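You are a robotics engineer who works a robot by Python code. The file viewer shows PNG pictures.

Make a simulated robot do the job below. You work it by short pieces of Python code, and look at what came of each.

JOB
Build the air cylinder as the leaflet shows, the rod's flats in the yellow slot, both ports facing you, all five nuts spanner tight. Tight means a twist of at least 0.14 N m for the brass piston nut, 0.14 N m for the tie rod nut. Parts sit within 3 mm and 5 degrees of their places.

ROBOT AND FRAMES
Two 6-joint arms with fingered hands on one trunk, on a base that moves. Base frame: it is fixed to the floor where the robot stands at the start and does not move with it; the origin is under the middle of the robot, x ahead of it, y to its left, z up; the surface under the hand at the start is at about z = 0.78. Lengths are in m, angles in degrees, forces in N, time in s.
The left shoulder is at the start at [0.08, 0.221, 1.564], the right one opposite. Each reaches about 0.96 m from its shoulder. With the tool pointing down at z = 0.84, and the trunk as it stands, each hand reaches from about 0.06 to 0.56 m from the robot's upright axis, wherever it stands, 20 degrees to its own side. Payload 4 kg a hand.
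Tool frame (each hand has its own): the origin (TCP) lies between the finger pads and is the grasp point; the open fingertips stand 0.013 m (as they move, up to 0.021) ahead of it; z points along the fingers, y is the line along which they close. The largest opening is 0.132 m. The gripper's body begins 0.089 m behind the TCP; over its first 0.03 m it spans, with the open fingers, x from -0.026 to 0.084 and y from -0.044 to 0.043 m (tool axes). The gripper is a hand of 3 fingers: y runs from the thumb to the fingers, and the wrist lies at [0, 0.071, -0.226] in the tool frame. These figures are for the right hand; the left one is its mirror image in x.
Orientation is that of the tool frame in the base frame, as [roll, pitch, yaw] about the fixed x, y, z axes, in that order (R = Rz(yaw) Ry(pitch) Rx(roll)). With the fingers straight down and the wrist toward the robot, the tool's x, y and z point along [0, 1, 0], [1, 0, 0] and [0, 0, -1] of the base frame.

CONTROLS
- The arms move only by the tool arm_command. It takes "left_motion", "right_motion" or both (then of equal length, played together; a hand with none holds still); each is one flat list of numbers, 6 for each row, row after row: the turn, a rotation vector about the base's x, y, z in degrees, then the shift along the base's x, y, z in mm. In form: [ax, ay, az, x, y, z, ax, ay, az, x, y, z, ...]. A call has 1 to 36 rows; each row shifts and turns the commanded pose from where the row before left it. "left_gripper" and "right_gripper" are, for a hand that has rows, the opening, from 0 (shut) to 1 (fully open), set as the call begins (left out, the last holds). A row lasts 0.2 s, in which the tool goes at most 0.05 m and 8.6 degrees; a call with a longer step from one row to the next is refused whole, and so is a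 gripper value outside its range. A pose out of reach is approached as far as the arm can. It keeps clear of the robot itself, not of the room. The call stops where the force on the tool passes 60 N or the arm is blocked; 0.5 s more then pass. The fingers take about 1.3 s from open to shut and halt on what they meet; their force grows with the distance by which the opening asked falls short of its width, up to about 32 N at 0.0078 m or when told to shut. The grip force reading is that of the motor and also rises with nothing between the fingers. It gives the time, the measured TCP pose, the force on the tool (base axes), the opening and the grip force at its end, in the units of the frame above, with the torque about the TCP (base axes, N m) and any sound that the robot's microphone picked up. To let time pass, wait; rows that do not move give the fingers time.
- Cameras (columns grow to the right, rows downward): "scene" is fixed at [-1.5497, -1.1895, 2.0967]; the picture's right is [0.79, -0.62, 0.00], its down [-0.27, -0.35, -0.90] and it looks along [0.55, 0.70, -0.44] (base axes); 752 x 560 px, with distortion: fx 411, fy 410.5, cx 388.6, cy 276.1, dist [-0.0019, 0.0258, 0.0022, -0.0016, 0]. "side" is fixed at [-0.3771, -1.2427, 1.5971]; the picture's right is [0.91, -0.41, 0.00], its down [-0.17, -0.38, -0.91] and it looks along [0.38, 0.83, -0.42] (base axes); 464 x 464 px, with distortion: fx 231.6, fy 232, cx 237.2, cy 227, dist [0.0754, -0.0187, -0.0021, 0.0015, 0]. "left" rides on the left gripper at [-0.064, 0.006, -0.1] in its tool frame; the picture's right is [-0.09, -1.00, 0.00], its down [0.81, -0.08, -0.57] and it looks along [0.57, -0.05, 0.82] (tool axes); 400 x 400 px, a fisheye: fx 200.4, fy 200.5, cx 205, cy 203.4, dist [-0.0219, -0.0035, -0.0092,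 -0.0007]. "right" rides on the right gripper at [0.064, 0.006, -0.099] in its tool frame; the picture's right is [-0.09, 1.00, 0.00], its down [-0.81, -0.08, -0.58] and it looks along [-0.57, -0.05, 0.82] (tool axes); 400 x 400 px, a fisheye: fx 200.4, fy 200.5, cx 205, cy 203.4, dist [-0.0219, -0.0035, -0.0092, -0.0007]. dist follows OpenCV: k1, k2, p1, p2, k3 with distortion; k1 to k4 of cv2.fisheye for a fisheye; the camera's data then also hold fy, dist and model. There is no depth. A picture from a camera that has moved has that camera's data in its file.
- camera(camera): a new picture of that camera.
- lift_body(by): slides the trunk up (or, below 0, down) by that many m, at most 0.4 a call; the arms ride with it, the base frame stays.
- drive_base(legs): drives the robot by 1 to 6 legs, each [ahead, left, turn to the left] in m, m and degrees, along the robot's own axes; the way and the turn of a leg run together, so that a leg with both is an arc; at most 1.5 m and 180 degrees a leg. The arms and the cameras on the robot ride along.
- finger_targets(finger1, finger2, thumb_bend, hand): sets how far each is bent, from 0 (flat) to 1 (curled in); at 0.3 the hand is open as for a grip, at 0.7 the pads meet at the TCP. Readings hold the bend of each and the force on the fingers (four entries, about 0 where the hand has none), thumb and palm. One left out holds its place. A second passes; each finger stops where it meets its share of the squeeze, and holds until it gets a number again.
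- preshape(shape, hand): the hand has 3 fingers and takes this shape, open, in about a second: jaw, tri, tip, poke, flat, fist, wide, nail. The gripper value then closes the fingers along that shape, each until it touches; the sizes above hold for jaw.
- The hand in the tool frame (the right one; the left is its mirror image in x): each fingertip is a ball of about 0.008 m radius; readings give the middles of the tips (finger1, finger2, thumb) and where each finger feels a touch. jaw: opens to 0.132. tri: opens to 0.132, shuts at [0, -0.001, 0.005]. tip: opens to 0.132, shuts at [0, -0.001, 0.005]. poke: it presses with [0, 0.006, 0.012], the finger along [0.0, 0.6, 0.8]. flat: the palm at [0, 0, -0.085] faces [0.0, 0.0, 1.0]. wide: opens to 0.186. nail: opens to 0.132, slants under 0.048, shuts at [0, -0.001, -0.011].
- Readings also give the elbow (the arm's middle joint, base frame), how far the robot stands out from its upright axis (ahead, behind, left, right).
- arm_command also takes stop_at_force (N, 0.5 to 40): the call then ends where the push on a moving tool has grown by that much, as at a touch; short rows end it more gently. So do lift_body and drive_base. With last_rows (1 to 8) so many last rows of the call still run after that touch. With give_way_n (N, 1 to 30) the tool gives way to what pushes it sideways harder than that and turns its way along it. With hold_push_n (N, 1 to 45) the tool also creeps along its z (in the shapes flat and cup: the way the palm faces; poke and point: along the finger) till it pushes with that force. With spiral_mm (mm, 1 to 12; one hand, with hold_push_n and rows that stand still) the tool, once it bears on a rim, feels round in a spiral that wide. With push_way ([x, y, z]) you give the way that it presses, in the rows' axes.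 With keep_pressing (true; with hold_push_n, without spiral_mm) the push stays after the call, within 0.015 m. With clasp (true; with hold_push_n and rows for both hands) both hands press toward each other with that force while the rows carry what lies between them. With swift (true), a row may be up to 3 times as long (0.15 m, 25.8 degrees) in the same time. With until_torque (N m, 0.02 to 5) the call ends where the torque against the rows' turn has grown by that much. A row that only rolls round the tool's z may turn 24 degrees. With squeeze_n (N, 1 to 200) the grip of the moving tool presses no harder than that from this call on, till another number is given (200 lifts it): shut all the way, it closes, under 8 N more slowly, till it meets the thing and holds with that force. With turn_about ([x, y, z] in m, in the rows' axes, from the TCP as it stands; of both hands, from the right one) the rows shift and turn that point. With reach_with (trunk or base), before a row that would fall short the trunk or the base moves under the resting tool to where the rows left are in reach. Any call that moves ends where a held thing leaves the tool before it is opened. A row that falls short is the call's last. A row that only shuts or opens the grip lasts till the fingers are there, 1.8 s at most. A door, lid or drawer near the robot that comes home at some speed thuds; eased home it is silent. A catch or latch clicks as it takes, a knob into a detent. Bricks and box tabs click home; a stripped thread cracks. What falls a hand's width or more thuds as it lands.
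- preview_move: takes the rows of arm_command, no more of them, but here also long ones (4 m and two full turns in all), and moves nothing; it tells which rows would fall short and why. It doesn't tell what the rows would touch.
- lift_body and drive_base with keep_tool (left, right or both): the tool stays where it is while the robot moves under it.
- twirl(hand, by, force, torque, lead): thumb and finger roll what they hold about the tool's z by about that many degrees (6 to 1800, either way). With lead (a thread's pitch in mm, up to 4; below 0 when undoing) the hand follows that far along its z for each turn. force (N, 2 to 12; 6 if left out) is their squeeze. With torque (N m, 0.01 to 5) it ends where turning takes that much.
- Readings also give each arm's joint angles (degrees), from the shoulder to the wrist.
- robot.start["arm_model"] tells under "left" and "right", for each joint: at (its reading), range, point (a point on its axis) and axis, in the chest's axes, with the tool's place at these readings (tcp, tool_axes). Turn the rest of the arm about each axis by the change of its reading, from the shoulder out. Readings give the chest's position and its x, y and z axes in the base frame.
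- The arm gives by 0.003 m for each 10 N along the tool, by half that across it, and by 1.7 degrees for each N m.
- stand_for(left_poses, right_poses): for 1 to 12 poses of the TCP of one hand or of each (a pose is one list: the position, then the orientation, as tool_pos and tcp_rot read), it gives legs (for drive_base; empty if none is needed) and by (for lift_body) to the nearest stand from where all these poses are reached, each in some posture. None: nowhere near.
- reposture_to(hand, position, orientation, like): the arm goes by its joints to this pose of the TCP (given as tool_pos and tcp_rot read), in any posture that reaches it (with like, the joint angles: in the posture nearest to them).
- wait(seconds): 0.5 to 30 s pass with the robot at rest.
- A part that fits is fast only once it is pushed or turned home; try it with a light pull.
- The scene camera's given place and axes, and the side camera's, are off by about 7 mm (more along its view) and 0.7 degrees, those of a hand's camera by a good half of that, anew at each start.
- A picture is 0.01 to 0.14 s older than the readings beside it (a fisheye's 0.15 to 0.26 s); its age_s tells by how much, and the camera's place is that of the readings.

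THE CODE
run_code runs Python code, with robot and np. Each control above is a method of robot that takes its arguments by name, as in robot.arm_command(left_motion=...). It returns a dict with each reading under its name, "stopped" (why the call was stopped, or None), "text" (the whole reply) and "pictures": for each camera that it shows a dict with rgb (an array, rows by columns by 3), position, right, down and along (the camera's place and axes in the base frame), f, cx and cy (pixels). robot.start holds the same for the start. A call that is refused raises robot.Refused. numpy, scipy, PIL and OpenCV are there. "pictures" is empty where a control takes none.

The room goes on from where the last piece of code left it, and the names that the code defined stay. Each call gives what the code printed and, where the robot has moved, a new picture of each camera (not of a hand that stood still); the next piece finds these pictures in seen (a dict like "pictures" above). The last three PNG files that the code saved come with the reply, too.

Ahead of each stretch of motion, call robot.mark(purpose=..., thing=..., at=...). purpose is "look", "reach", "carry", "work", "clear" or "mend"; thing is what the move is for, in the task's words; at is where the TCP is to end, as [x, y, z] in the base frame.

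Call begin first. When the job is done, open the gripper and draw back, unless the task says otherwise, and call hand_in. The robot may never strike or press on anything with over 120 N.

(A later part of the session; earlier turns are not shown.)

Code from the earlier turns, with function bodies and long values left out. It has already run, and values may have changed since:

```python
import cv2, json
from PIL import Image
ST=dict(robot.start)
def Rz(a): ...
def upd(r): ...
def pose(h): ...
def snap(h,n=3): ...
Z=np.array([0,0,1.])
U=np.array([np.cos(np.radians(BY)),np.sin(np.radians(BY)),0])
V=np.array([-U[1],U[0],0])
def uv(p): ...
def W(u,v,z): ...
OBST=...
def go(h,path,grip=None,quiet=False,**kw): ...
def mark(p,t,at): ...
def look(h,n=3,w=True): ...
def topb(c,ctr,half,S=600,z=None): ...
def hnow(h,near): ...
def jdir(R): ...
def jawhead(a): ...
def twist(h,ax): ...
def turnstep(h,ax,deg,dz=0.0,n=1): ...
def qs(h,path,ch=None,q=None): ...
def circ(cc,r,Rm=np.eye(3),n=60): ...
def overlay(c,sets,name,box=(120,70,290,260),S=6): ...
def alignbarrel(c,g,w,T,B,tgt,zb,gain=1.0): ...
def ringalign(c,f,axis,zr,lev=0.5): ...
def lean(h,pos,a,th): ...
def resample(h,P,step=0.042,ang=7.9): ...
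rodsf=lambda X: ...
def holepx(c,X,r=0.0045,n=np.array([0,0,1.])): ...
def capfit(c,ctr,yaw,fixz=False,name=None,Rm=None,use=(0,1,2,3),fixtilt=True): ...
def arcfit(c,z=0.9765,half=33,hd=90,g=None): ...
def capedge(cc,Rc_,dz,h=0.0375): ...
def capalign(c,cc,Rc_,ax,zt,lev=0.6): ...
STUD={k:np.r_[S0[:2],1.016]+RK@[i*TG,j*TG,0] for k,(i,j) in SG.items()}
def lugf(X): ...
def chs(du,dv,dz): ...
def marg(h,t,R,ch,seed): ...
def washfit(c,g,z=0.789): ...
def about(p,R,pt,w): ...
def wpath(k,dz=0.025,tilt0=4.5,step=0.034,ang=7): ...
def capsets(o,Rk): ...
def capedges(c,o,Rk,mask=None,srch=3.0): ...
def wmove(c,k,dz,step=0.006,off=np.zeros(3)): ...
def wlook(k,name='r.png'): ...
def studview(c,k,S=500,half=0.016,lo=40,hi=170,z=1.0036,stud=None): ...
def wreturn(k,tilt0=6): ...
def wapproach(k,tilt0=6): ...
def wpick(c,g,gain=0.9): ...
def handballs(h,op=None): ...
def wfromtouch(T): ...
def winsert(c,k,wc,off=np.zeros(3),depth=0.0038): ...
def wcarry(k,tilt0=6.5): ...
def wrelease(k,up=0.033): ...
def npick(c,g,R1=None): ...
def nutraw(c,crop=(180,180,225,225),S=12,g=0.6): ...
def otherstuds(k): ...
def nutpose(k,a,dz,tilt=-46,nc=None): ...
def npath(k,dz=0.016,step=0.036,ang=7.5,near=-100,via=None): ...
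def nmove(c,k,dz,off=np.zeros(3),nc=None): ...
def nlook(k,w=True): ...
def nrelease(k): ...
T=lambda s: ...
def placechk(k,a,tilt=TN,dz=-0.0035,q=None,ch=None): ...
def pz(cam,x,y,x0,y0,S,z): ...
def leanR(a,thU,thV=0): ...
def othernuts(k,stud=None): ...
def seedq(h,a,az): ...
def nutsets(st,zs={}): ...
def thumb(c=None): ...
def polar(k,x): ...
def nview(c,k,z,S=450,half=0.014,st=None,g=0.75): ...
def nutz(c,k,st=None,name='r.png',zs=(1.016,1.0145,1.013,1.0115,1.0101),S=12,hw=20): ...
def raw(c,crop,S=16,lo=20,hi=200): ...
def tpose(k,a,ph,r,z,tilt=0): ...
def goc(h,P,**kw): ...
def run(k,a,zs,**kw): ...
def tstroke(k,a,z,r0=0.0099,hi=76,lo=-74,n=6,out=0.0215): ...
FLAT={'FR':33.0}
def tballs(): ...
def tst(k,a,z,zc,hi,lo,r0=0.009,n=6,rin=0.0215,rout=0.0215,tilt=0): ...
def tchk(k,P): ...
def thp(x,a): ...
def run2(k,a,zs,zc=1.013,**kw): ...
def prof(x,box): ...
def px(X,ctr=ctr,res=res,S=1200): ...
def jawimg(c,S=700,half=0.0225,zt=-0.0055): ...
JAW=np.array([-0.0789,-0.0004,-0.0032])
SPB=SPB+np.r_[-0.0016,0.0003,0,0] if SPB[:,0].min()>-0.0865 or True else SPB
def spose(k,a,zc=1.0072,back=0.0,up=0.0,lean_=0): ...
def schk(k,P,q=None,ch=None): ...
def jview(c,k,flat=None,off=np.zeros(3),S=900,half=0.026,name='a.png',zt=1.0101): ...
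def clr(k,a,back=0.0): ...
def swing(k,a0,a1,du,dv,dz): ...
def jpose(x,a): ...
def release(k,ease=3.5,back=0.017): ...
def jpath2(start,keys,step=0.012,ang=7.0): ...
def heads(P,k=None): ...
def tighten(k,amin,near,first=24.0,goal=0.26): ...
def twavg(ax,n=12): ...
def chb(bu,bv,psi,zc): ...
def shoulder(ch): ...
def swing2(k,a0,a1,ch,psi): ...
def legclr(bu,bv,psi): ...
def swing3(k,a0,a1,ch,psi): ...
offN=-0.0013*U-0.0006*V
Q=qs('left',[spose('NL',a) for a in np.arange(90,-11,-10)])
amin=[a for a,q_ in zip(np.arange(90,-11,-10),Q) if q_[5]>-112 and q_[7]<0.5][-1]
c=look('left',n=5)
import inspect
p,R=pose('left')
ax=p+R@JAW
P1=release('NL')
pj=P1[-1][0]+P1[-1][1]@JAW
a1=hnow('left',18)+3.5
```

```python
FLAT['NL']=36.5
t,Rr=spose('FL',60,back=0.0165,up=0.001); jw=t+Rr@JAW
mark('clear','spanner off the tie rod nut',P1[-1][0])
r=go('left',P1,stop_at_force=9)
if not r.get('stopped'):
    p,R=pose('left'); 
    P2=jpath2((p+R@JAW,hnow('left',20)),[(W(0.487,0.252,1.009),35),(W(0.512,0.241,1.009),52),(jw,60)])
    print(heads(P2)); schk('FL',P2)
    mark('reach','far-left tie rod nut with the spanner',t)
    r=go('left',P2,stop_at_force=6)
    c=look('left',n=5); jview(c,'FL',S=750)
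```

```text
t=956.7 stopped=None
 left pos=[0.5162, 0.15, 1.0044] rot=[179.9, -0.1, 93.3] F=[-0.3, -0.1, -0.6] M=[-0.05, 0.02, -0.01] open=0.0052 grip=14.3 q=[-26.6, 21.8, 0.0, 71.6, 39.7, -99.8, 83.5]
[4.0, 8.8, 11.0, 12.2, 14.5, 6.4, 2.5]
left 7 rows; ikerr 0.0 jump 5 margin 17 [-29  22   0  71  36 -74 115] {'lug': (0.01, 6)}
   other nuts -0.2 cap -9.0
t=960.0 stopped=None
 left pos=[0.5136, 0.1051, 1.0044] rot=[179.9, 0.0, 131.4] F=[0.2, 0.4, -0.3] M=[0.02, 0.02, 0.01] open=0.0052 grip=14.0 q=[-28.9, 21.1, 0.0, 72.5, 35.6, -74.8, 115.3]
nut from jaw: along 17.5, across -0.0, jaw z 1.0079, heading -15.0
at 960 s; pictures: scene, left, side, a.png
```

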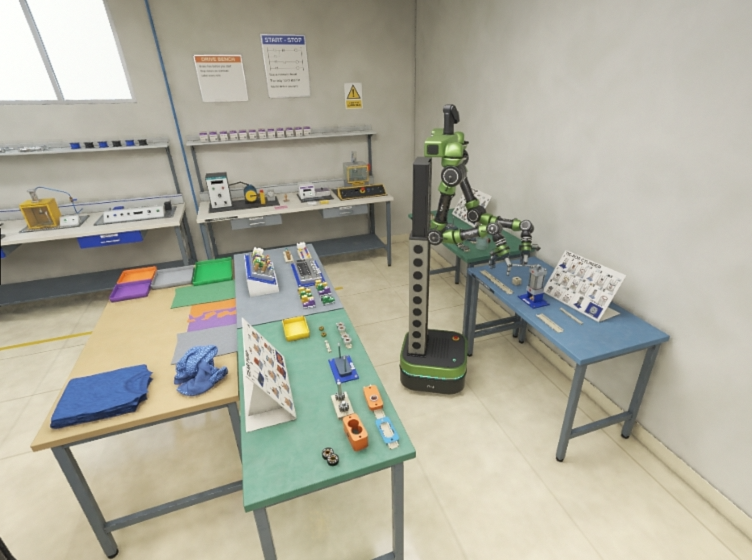

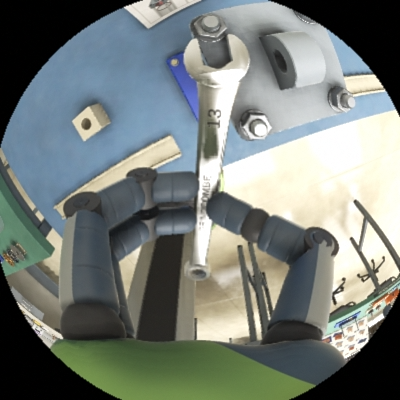

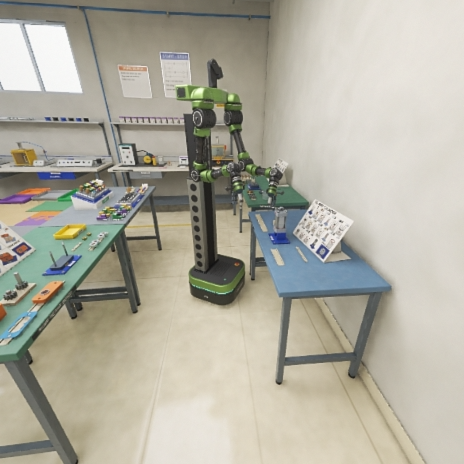

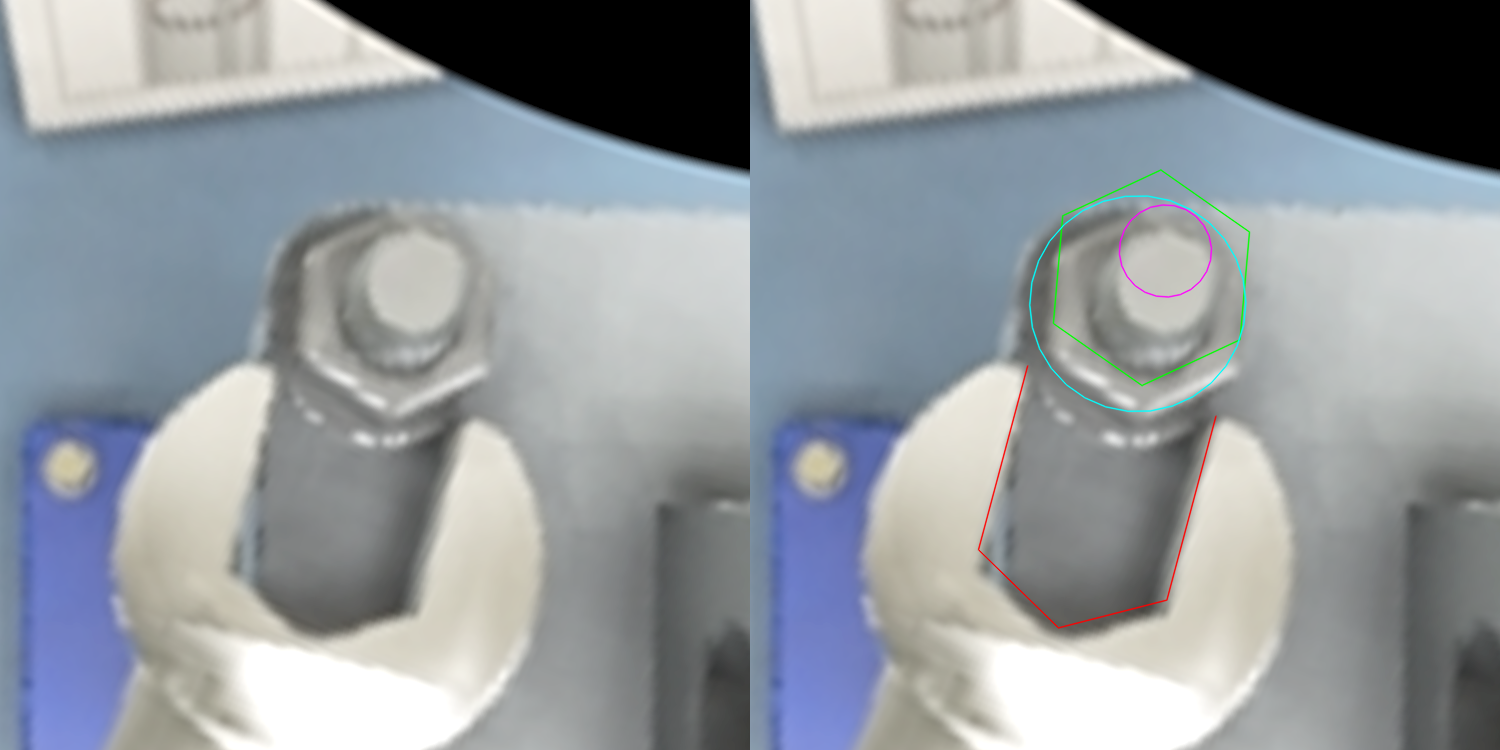

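```python
ctr=W(0.50,0.228,1.0101); S=900; im,res=topb(c,ctr,0.05,S); im=(np.clip(im/230.,0,1)**0.7*255).astype(np.uint8)
def px(X): Y=np.atleast_2d(X)-ctr; return np.round(np.c_[S/2-Y@V/res,S/2-Y@U/res]).astype(np.int32)
for k in ('NL','FL'): cv2.polylines(im,[px(circ(np.r_[STUD[k][:2],1.0101],0.0075,n=30))],True,(0,255,0),1)
Image.fromarray(im).save('a.png'); print(1/res/1000,'px/mm')
```

```text
9.0 px/mm
at 960 s; pictures: a.png
```

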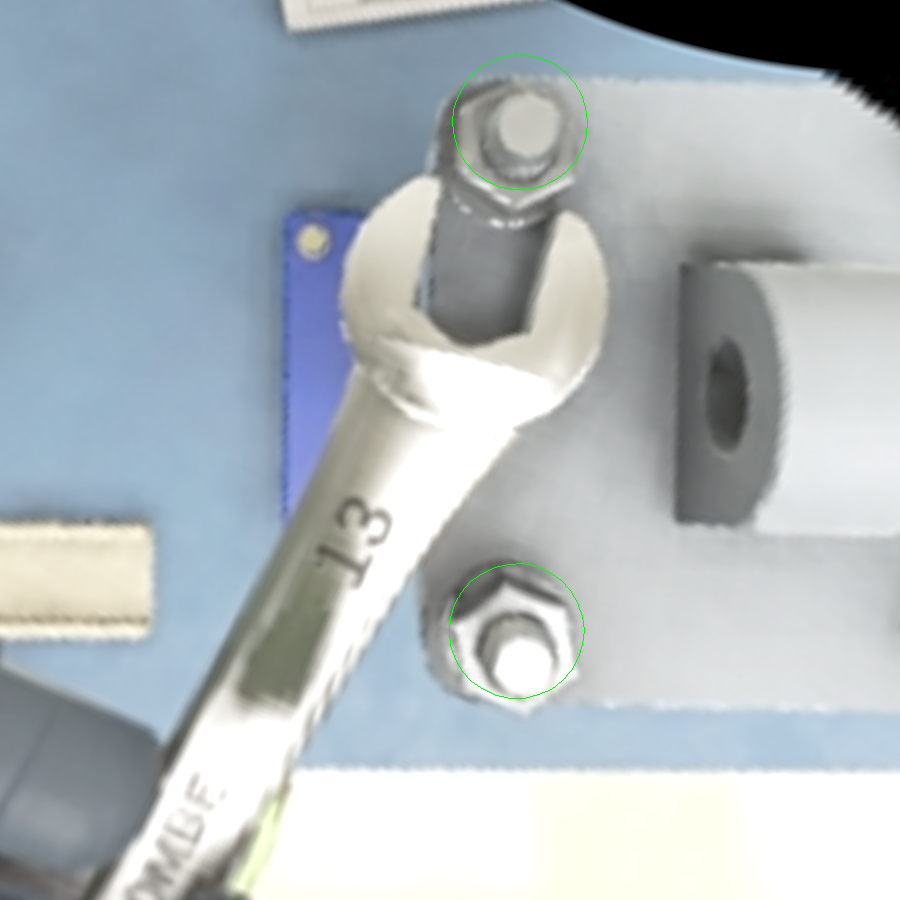

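```python
g=STUD['FL']+W(-0.0018,0.0001,0)
pb,Rb=c['toolb']; p,R=pose('left'); jd=jdir(Rb); a_b=np.degrees(np.arctan2(jd@V,jd@U))+75; print(a_b,(pb+Rb@JAW)[2])
K=[]
for back,a,sh in ((0.0146,62.5,-0.0005),(0.0125,63.5,-0.00042),(0.0105,64.5,-0.00036),(0.0085,65.5,-0.0003),(0.0065,66.5,-0.00022),(0.0045,67.5,-0.00016),(0.0025,68.3,-0.0001),(0.001,68.8,-0.0001),(-0.0003,69,-0.0001)):
    w=a-a_b; R1b=Rz(w)@Rb; R1=Rz(w)@R; j=jdir(R1b); j[2]=0; n=np.cross(Z,j)
    d=g-(pb+R1b@JAW); d[2]=1.0072-(pb+Rb@JAW)[2]
    K.append((p+d-back*j+sh*n,R1))
print([round(np.linalg.norm(k[0]-p)*1000,1) for k in K])
mark('work','far-left tie rod nut',K[-1][0])
r=go('left',K,stop_at_force=6)
c=look('left',n=5); jview(c,'FL',S=750)
```

```text
60.019446124557135 1.0079145231061601
[np.float64(4.8), np.float64(6.6), np.float64(8.5), np.float64(10.5), np.float64(12.5), np.float64(14.5), np.float64(16.3), np.float64(17.7), np.float64(18.6)]
t=962.5 stopped=None
 left pos=[0.5176, 0.0866, 1.0032] rot=[179.8, 0.0, 140.3] F=[-1.8, 0.9, -0.2] M=[0.0, -0.02, -0.01] open=0.0054 grip=14.3 q=[-29.6, 22.7, 0.0, 69.9, 32.5, -68.5, 123.1]
nut from jaw: along 1.7, across -0.3, jaw z 1.0074, heading -6.1
at 963 s; pictures: scene, left, side, a.png
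```

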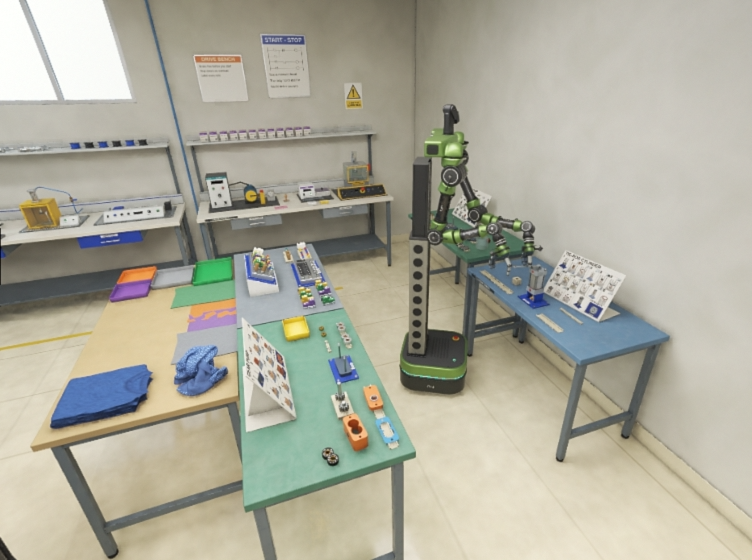

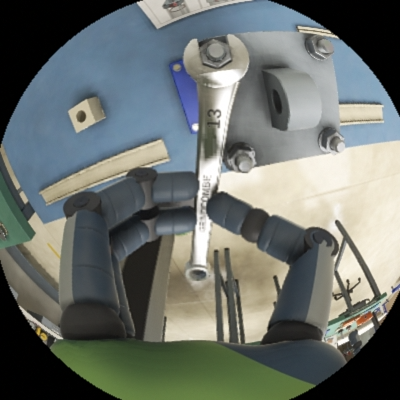

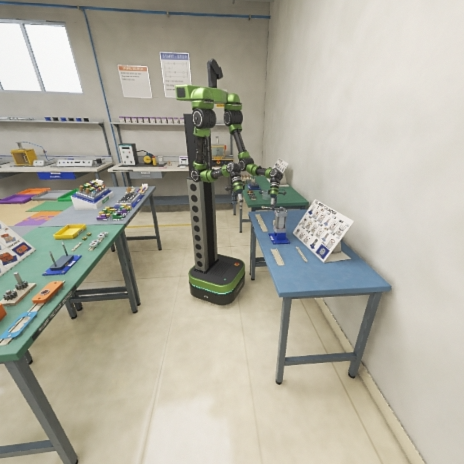

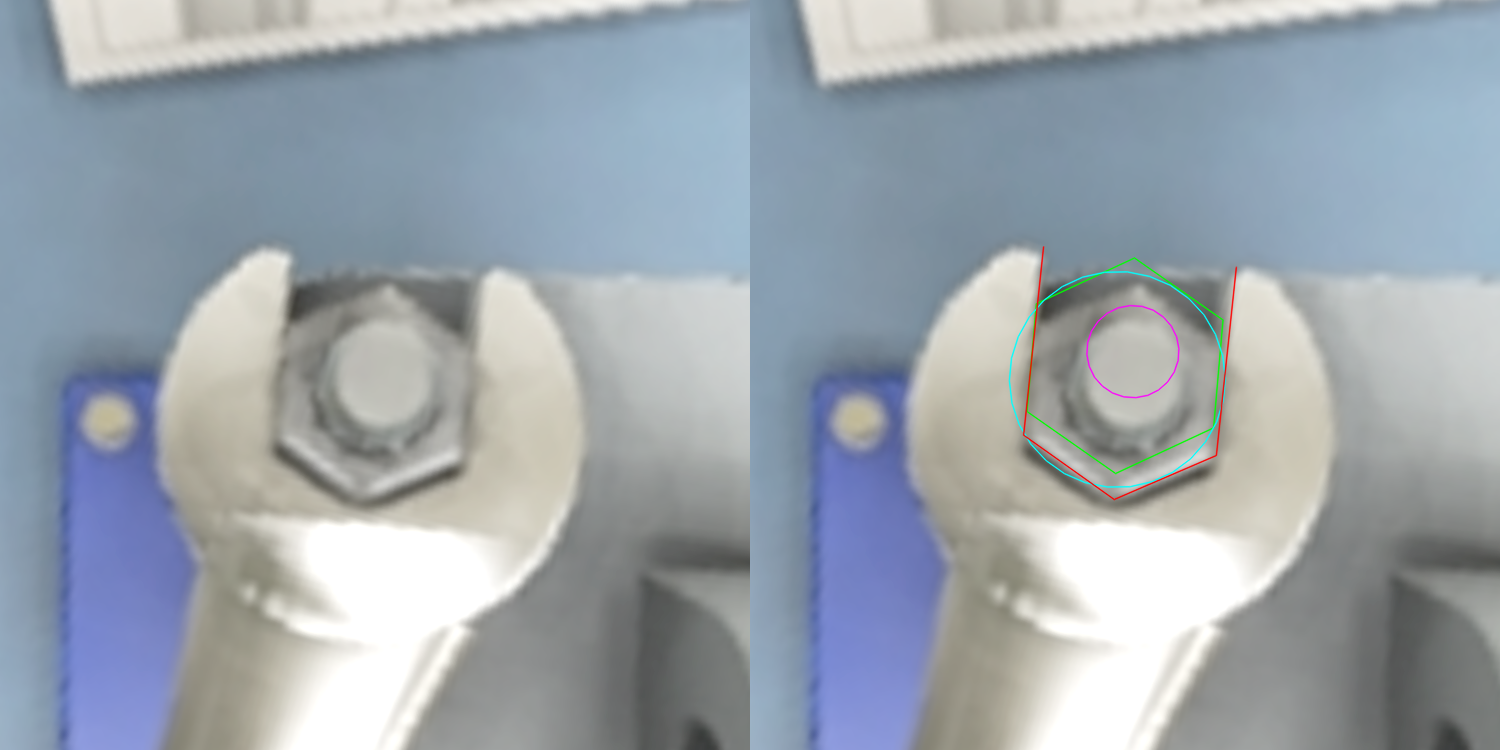

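```python
p,R=pose('left'); ax=p+R@JAW
P=[(ax+Rz(-d)@(p-ax),Rz(-d)@R) for d in np.arange(5,86,5)]
Q=qs('left',P); print(np.round(Q[:,[3,5,7]],1).tolist()); schk('FL',P[:15])
mark('work','far-left tie rod nut',P[13][0])
ax,log=tighten('FL',-5,40,first=35,goal=0.26)
c=look('left',n=5); jview(c,'FL',flat=hnow('left',10)+15,S=750)
```

```text
[[67.7, -71.3, 0.0], [67.2, -74.6, 0.0], [66.3, -78.0, 0.0], [65.2, -81.3, 0.0], [63.8, -84.6, 0.0], [62.1, -87.8, 0.0], [60.2, -90.9, 0.0], [57.9, -93.8, 0.0], [55.2, -96.5, 0.0], [52.2, -98.9, 0.0], [48.8, -101.0, 0.0], [44.9, -102.7, 0.0], [40.2, -103.8, 0.0], [34.5, -104.2, 0.0], [26.5, -103.3, 0.0], [12.1, -98.5, 1.4], [12.1, -99.2, 6.3]]
left 15 rows; ikerr 0.0 jump 8 margin 11 [ -20   48    0   27   28 -103   44] {'lug': (0.008, 9)}
   other nuts 7.8 cap -10.6
  turned 35.0 twist 0.085 F [-4.4  3.9  0. ] M [-0.06, 0.0, -0.03] ff [ 6.1  4.9 11. ] a 34.0
  turned 55.0 twist 0.148 F [-3.9  3.5 -0.4] M [-0.04, 0.02, -0.09] ff [ 5.2  5.2 11.8] a 13.9
  turned 69.5 twist 0.216 F [-3.7  3.6 -1.4] M [0.04, 0.03, -0.08] ff [ 5.   5.3 12.4] a -0.7
  turned 73.8 twist 0.300 F [-4.3  4.5  0. ] M [-0.05, 0.02, -0.08] ff [ 6.   4.7 13.8] a -4.8
nut from jaw: along 1.2, across -0.6, jaw z 1.0058, heading -79.8
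at 972 s; pictures: scene, left, side, a.png
```

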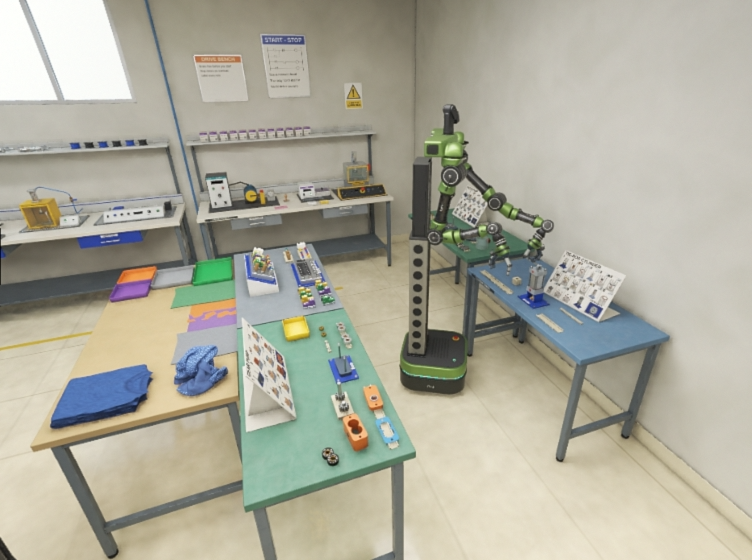

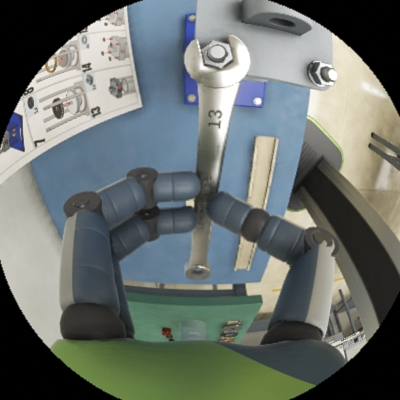

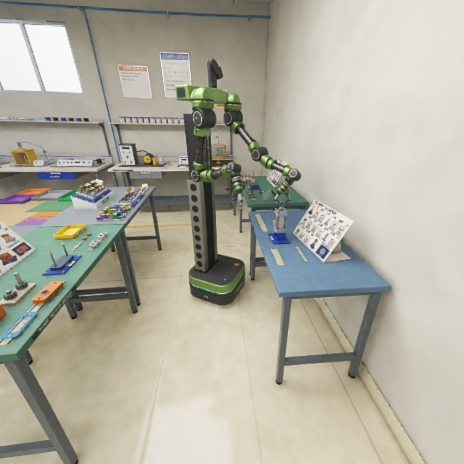

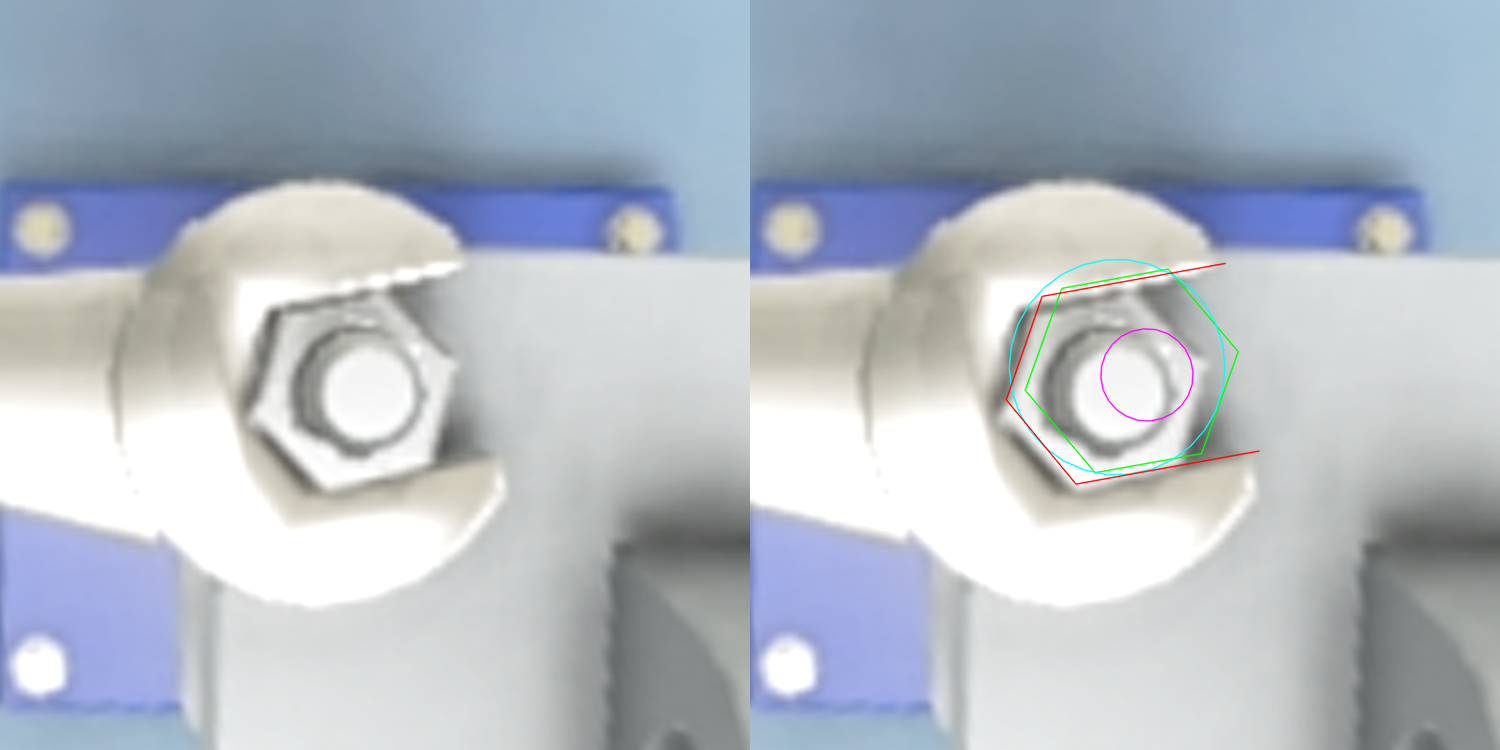

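```python
def avtw(n=10):
    T=[]
    p,R=pose('left'); ax=p+R@JAW
    for i in range(n):
        r=robot.camera(camera='side'); upd(r); F=np.array(ST['left_force']); M=np.array(ST['left_moment']); T.append(M[2]+np.cross(p-ax,F)[2])
    print(np.round(T,2),'mean %.3f'%np.mean(T)); return np.mean(T)
avtw()
FLAT['FL']=12.5
P1=release('FL'); pj=P1[-1][0]+P1[-1][1]@JAW; a1=hnow('left',0)+3.5
t,Rr=spose('NR',63,back=0.0165,up=0.001); jw=t+Rr@JAW; print(uv(jw),uv(pj))
for a in (66,60,50,40,30,20):
    t,Rr=spose('NR',a); print(a,heads([(t,Rr)],'NR'),end=' '); schk('NR',[(t,Rr)])
```

```text
[0.38 0.38 0.38 0.38 0.38 0.38 0.38 0.38 0.38 0.38] mean 0.376
[0.4634 0.1676 1.0082] [0.532  0.2378 1.0068]
66 [10.0] left 1 rows; ikerr 0.0 jump 78 margin 47 [-37  28   0  61  32 -63 125] {'lug': (0.008, 0)}
   other nuts 29.3 cap -10.0
60 [9.8] left 1 rows; ikerr 0.0 jump 72 margin 48 [-36  28   0  61  35 -67 118] {'lug': (0.008, 0)}
   other nuts 23.6 cap -10.0
50 [9.7] left 1 rows; ikerr 0.0 jump 61 margin 41 [-34  29   0  59  38 -74 108] {'lug': (0.008, 0)}
   other nuts 14.8 cap -10.0
40 [9.5] left 1 rows; ikerr 0.0 jump 51 margin 35 [-32  31   0  57  40 -80  98] {'lug': (0.008, 0)}
   other nuts 7.8 cap -10.0
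30 [9.3] left 1 rows; ikerr 0.0 jump 41 margin 28 [-30  33   0  53  40 -87  88] {'lug': (0.008, 0)}
   other nuts 4.0 cap -10.0
20 [9.0] left 1 rows; ikerr 0.0 jump 31 margin 23 [-29  36   0  47  39 -92  78] {'lug': (0.007, 0)}
   other nuts -0.0 cap -10.0
at 972 s; pictures: none, as the robot has not moved
```

```python
t,Rr=spose('NR',65,back=0.018,up=0.001); jw=t+Rr@JAW
KEY=[(W(0.492,0.251,1.009),16),(W(0.455,0.232,1.009),38),(W(0.451,0.192,1.009),57),(jw,65)]
P2=jpath2((pj,a1),KEY,step=0.016); print(heads(P2)); schk('NR',P2)
if min(heads(P2))>2:
    mark('clear','spanner off the tie rod nut',P1[-1][0])
    r=go('left',P1,stop_at_force=9)
    if not r.get('stopped'):
        p,R=pose('left'); P2=jpath2((p+R@JAW,hnow('left',0)),KEY,step=0.016); print(heads(P2))
        mark('reach','near-right tie rod nut with the spanner',t)
        r=go('left',P2,stop_at_force=6)
        c=look('left',n=5); jview(c,'NR',S=750)
```

```text
[12.2, 16.0, 10.6, 7.7, 9.8, 10.3, 8.0, 8.7, 17.1, 11.8, 3.6]
left 11 rows; ikerr 0.0 jump 21 margin 6 [-38  26   0  64  31 -64 126] {'lug': (0.019, 10)}
   other nuts 2.8 cap -5.3
t=974.3 stopped=None
 left pos=[0.6084, 0.1269, 1.0047] rot=[180.0, -0.1, 70.0] F=[0.2, 0.4, -0.1] M=[-0.03, 0.02, -0.05] open=0.0046 grip=14.7 q=[-19.7, 37.3, 0.0, 46.1, 30.6, -109.5, 52.2]
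[10.7, 16.6, 11.0, 7.7, 9.6, 10.4, 8.1, 8.6, 16.9, 11.9, 3.6]
t=984.9 stopped=stopped in row 11 (left hand): the held thing left the tool; the commanded pose is now the measured one
 left pos=[0.4331, 0.0647, 1.0052] rot=[179.8, 0.2, 136.0] F=[-0.3, -0.4, 0.1] M=[-0.01, 0.03, 0.03] open=0.0 grip=14.0 q=[-38.6, 25.6, 0.0, 65.8, 30.8, -64.8, 126.6]
['clock: 984.9', "left joints allow a turn about the tool's z of: [80.0, -30.0]", 'heard: thud, thud', 'stopped in row 11 (left hand): the held thing left the tool; the commanded pose is now the measured one']
nut from jaw: along 19.8, across -2.0, jaw z 1.0090, heading -10.3
at 988 s; pictures: scene, left, side, a.png
```

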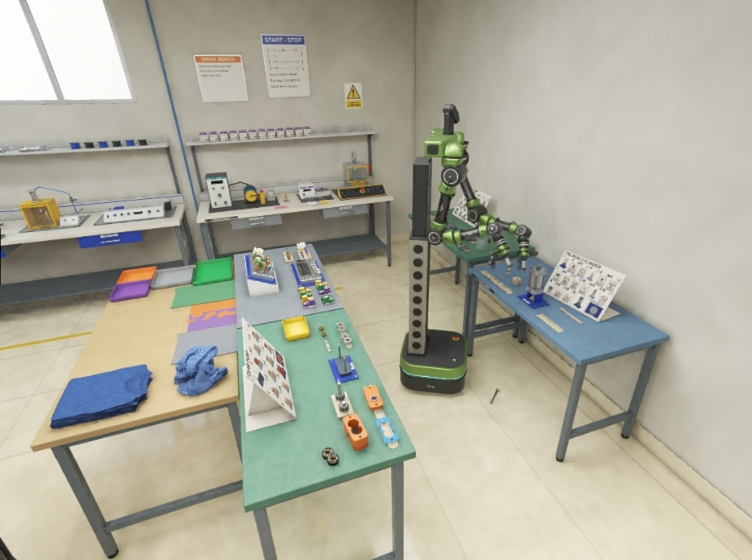

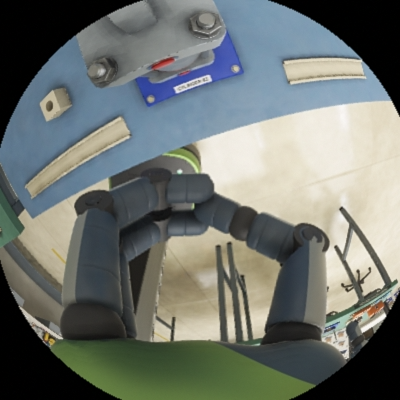

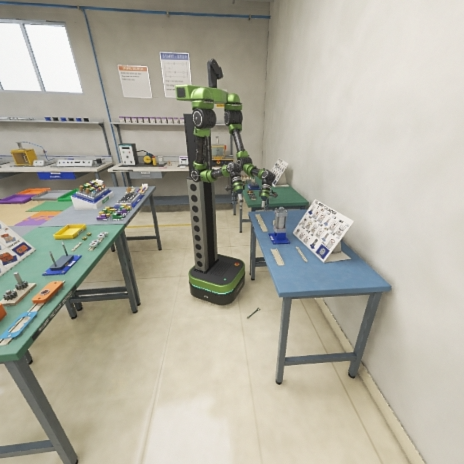

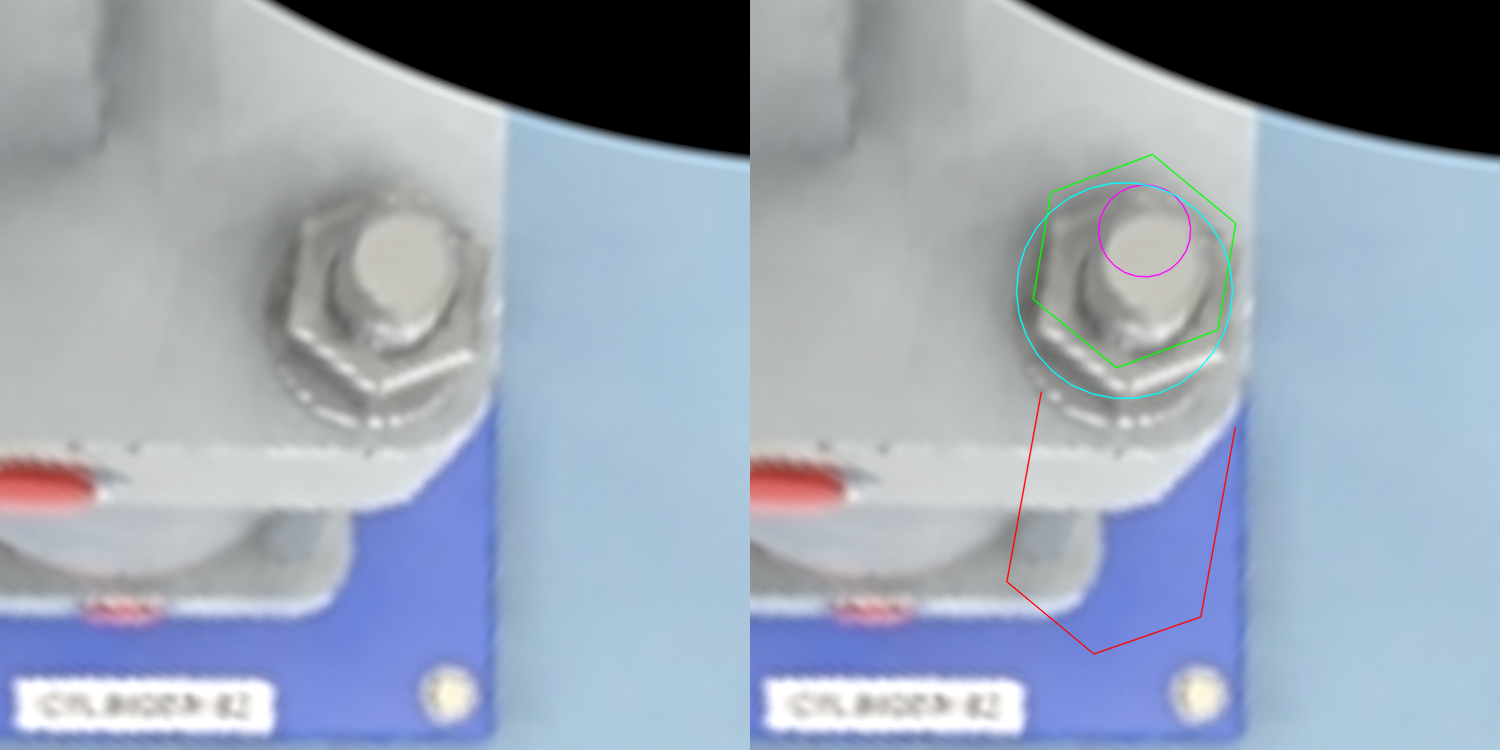

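```python
print(robot.start['text'][:3000])
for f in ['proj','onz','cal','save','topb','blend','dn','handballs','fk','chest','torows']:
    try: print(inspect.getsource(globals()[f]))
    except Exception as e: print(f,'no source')
cs=snap('scene',12); cd=snap('side',12)
a=cv2.resize(cs['rgb'][340:460,430:550],None,fx=7,fy=7,interpolation=cv2.INTER_CUBIC); b=cv2.resize(cd['rgb'][280:350,215:285],None,fx=12,fy=12,interpolation=cv2.INTER_CUBIC)
Image.fromarray(np.hstack([a,b])).save('a.png')
print({k:v for k,v in ST.items() if not k.startswith(('left_','right_')) and k not in('pictures','text')})
```

```text
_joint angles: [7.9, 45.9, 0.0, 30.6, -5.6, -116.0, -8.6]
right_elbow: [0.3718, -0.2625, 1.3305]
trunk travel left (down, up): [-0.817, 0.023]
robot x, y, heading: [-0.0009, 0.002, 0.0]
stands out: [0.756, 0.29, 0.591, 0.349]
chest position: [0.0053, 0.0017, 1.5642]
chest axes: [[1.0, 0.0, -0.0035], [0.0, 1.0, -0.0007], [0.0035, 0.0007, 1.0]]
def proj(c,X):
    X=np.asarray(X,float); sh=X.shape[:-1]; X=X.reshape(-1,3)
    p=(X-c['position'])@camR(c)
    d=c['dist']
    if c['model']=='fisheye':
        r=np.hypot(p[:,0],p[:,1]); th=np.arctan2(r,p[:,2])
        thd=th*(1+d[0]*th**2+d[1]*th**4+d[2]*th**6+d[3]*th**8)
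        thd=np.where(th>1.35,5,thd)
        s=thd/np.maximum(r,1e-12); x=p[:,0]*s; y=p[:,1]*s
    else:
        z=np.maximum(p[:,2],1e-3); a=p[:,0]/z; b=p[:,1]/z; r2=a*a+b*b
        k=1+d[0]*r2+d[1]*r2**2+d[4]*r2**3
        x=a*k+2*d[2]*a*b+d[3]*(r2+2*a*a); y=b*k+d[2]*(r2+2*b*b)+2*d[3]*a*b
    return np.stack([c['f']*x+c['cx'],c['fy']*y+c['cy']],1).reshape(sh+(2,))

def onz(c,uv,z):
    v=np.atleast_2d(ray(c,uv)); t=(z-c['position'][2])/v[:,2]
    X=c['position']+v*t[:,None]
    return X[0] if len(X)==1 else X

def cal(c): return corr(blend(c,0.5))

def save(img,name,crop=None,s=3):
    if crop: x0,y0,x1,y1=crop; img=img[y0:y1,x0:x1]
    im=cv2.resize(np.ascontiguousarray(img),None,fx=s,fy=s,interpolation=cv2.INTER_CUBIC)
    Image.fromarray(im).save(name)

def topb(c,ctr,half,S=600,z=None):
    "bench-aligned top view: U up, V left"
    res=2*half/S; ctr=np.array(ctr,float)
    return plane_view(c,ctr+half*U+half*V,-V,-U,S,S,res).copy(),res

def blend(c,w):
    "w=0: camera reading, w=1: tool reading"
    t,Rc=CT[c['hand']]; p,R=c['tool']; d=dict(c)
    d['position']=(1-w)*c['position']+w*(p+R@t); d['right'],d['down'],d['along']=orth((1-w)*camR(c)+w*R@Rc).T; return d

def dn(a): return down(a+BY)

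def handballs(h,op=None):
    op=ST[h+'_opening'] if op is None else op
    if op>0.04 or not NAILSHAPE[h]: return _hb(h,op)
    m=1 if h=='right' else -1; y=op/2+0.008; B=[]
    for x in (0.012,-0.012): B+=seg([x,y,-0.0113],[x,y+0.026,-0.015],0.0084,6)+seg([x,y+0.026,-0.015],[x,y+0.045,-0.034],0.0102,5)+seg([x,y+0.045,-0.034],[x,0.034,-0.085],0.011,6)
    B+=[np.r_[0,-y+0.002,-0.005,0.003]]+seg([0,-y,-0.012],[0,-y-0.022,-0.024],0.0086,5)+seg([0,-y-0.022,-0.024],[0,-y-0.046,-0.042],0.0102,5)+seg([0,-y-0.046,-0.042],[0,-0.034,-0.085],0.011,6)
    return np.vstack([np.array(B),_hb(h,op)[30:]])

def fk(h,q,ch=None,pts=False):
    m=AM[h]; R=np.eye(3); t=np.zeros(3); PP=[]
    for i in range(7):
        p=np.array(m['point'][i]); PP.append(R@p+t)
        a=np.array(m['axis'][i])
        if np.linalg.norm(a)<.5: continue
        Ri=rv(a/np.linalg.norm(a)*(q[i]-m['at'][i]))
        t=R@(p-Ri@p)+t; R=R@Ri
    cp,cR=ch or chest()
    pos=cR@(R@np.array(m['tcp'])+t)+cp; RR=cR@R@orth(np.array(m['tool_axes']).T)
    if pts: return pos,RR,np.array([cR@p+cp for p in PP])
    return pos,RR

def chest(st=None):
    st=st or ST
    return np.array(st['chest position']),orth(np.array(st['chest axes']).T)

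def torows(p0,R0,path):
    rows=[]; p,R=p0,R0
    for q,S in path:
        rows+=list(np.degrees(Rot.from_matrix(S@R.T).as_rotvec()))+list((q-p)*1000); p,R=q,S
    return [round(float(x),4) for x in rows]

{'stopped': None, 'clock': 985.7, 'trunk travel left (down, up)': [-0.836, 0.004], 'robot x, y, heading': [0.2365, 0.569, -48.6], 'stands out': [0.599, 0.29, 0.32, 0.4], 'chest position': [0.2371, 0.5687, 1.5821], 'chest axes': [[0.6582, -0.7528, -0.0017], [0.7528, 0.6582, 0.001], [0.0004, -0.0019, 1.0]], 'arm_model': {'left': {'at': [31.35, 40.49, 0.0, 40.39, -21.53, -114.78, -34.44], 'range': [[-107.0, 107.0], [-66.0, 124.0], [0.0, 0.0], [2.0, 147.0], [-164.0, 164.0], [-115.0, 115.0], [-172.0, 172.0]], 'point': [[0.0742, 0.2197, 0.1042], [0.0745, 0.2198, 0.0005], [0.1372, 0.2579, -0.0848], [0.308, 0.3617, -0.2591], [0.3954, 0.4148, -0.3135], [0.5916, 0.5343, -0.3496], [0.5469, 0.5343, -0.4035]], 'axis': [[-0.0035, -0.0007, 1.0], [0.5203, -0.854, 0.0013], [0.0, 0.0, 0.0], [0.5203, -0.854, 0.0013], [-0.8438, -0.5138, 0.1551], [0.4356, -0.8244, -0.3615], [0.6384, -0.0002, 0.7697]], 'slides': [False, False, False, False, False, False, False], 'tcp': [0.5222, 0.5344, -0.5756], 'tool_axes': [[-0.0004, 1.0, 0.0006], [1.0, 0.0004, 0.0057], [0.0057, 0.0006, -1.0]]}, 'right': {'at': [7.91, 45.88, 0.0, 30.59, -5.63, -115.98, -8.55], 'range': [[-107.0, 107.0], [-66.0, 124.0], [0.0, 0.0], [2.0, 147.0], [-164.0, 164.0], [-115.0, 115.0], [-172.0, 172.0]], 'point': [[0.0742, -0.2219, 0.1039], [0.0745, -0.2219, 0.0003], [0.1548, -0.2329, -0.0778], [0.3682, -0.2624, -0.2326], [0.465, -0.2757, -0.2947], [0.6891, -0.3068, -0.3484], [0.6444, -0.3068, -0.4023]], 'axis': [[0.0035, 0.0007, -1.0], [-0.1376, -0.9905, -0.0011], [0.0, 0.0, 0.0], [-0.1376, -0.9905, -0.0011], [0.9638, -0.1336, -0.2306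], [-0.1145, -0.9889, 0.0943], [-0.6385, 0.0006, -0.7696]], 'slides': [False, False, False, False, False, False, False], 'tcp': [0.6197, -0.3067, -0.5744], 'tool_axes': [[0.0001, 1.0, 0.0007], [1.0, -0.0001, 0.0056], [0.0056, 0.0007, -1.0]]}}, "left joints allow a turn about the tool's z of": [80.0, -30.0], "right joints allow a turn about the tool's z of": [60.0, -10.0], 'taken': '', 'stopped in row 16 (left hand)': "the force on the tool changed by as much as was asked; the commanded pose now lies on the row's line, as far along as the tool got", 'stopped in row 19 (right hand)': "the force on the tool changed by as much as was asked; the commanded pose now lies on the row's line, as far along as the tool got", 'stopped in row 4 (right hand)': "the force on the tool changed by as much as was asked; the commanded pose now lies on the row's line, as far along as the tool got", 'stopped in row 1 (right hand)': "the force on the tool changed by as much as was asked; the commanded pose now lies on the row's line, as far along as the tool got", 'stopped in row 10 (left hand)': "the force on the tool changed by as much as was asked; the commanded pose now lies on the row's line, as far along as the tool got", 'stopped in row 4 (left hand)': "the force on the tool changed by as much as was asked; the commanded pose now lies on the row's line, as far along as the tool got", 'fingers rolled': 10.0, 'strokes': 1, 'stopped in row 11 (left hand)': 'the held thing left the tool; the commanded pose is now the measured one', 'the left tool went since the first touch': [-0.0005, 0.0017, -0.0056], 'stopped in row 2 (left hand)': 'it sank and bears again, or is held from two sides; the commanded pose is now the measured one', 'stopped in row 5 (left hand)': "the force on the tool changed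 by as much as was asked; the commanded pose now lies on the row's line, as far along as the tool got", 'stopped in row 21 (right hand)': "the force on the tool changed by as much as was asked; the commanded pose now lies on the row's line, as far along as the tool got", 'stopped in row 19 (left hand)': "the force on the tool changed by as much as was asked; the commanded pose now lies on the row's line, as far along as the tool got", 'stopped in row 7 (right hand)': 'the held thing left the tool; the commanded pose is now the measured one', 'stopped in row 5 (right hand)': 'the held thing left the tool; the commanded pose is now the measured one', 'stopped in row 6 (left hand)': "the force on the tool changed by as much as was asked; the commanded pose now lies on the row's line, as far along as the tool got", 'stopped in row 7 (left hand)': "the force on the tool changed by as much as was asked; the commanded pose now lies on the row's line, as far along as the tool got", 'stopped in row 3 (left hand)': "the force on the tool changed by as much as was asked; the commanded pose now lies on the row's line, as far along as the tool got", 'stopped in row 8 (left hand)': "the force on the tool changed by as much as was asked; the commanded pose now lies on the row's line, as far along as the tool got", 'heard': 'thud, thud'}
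at 1001 s; pictures: a.png
```

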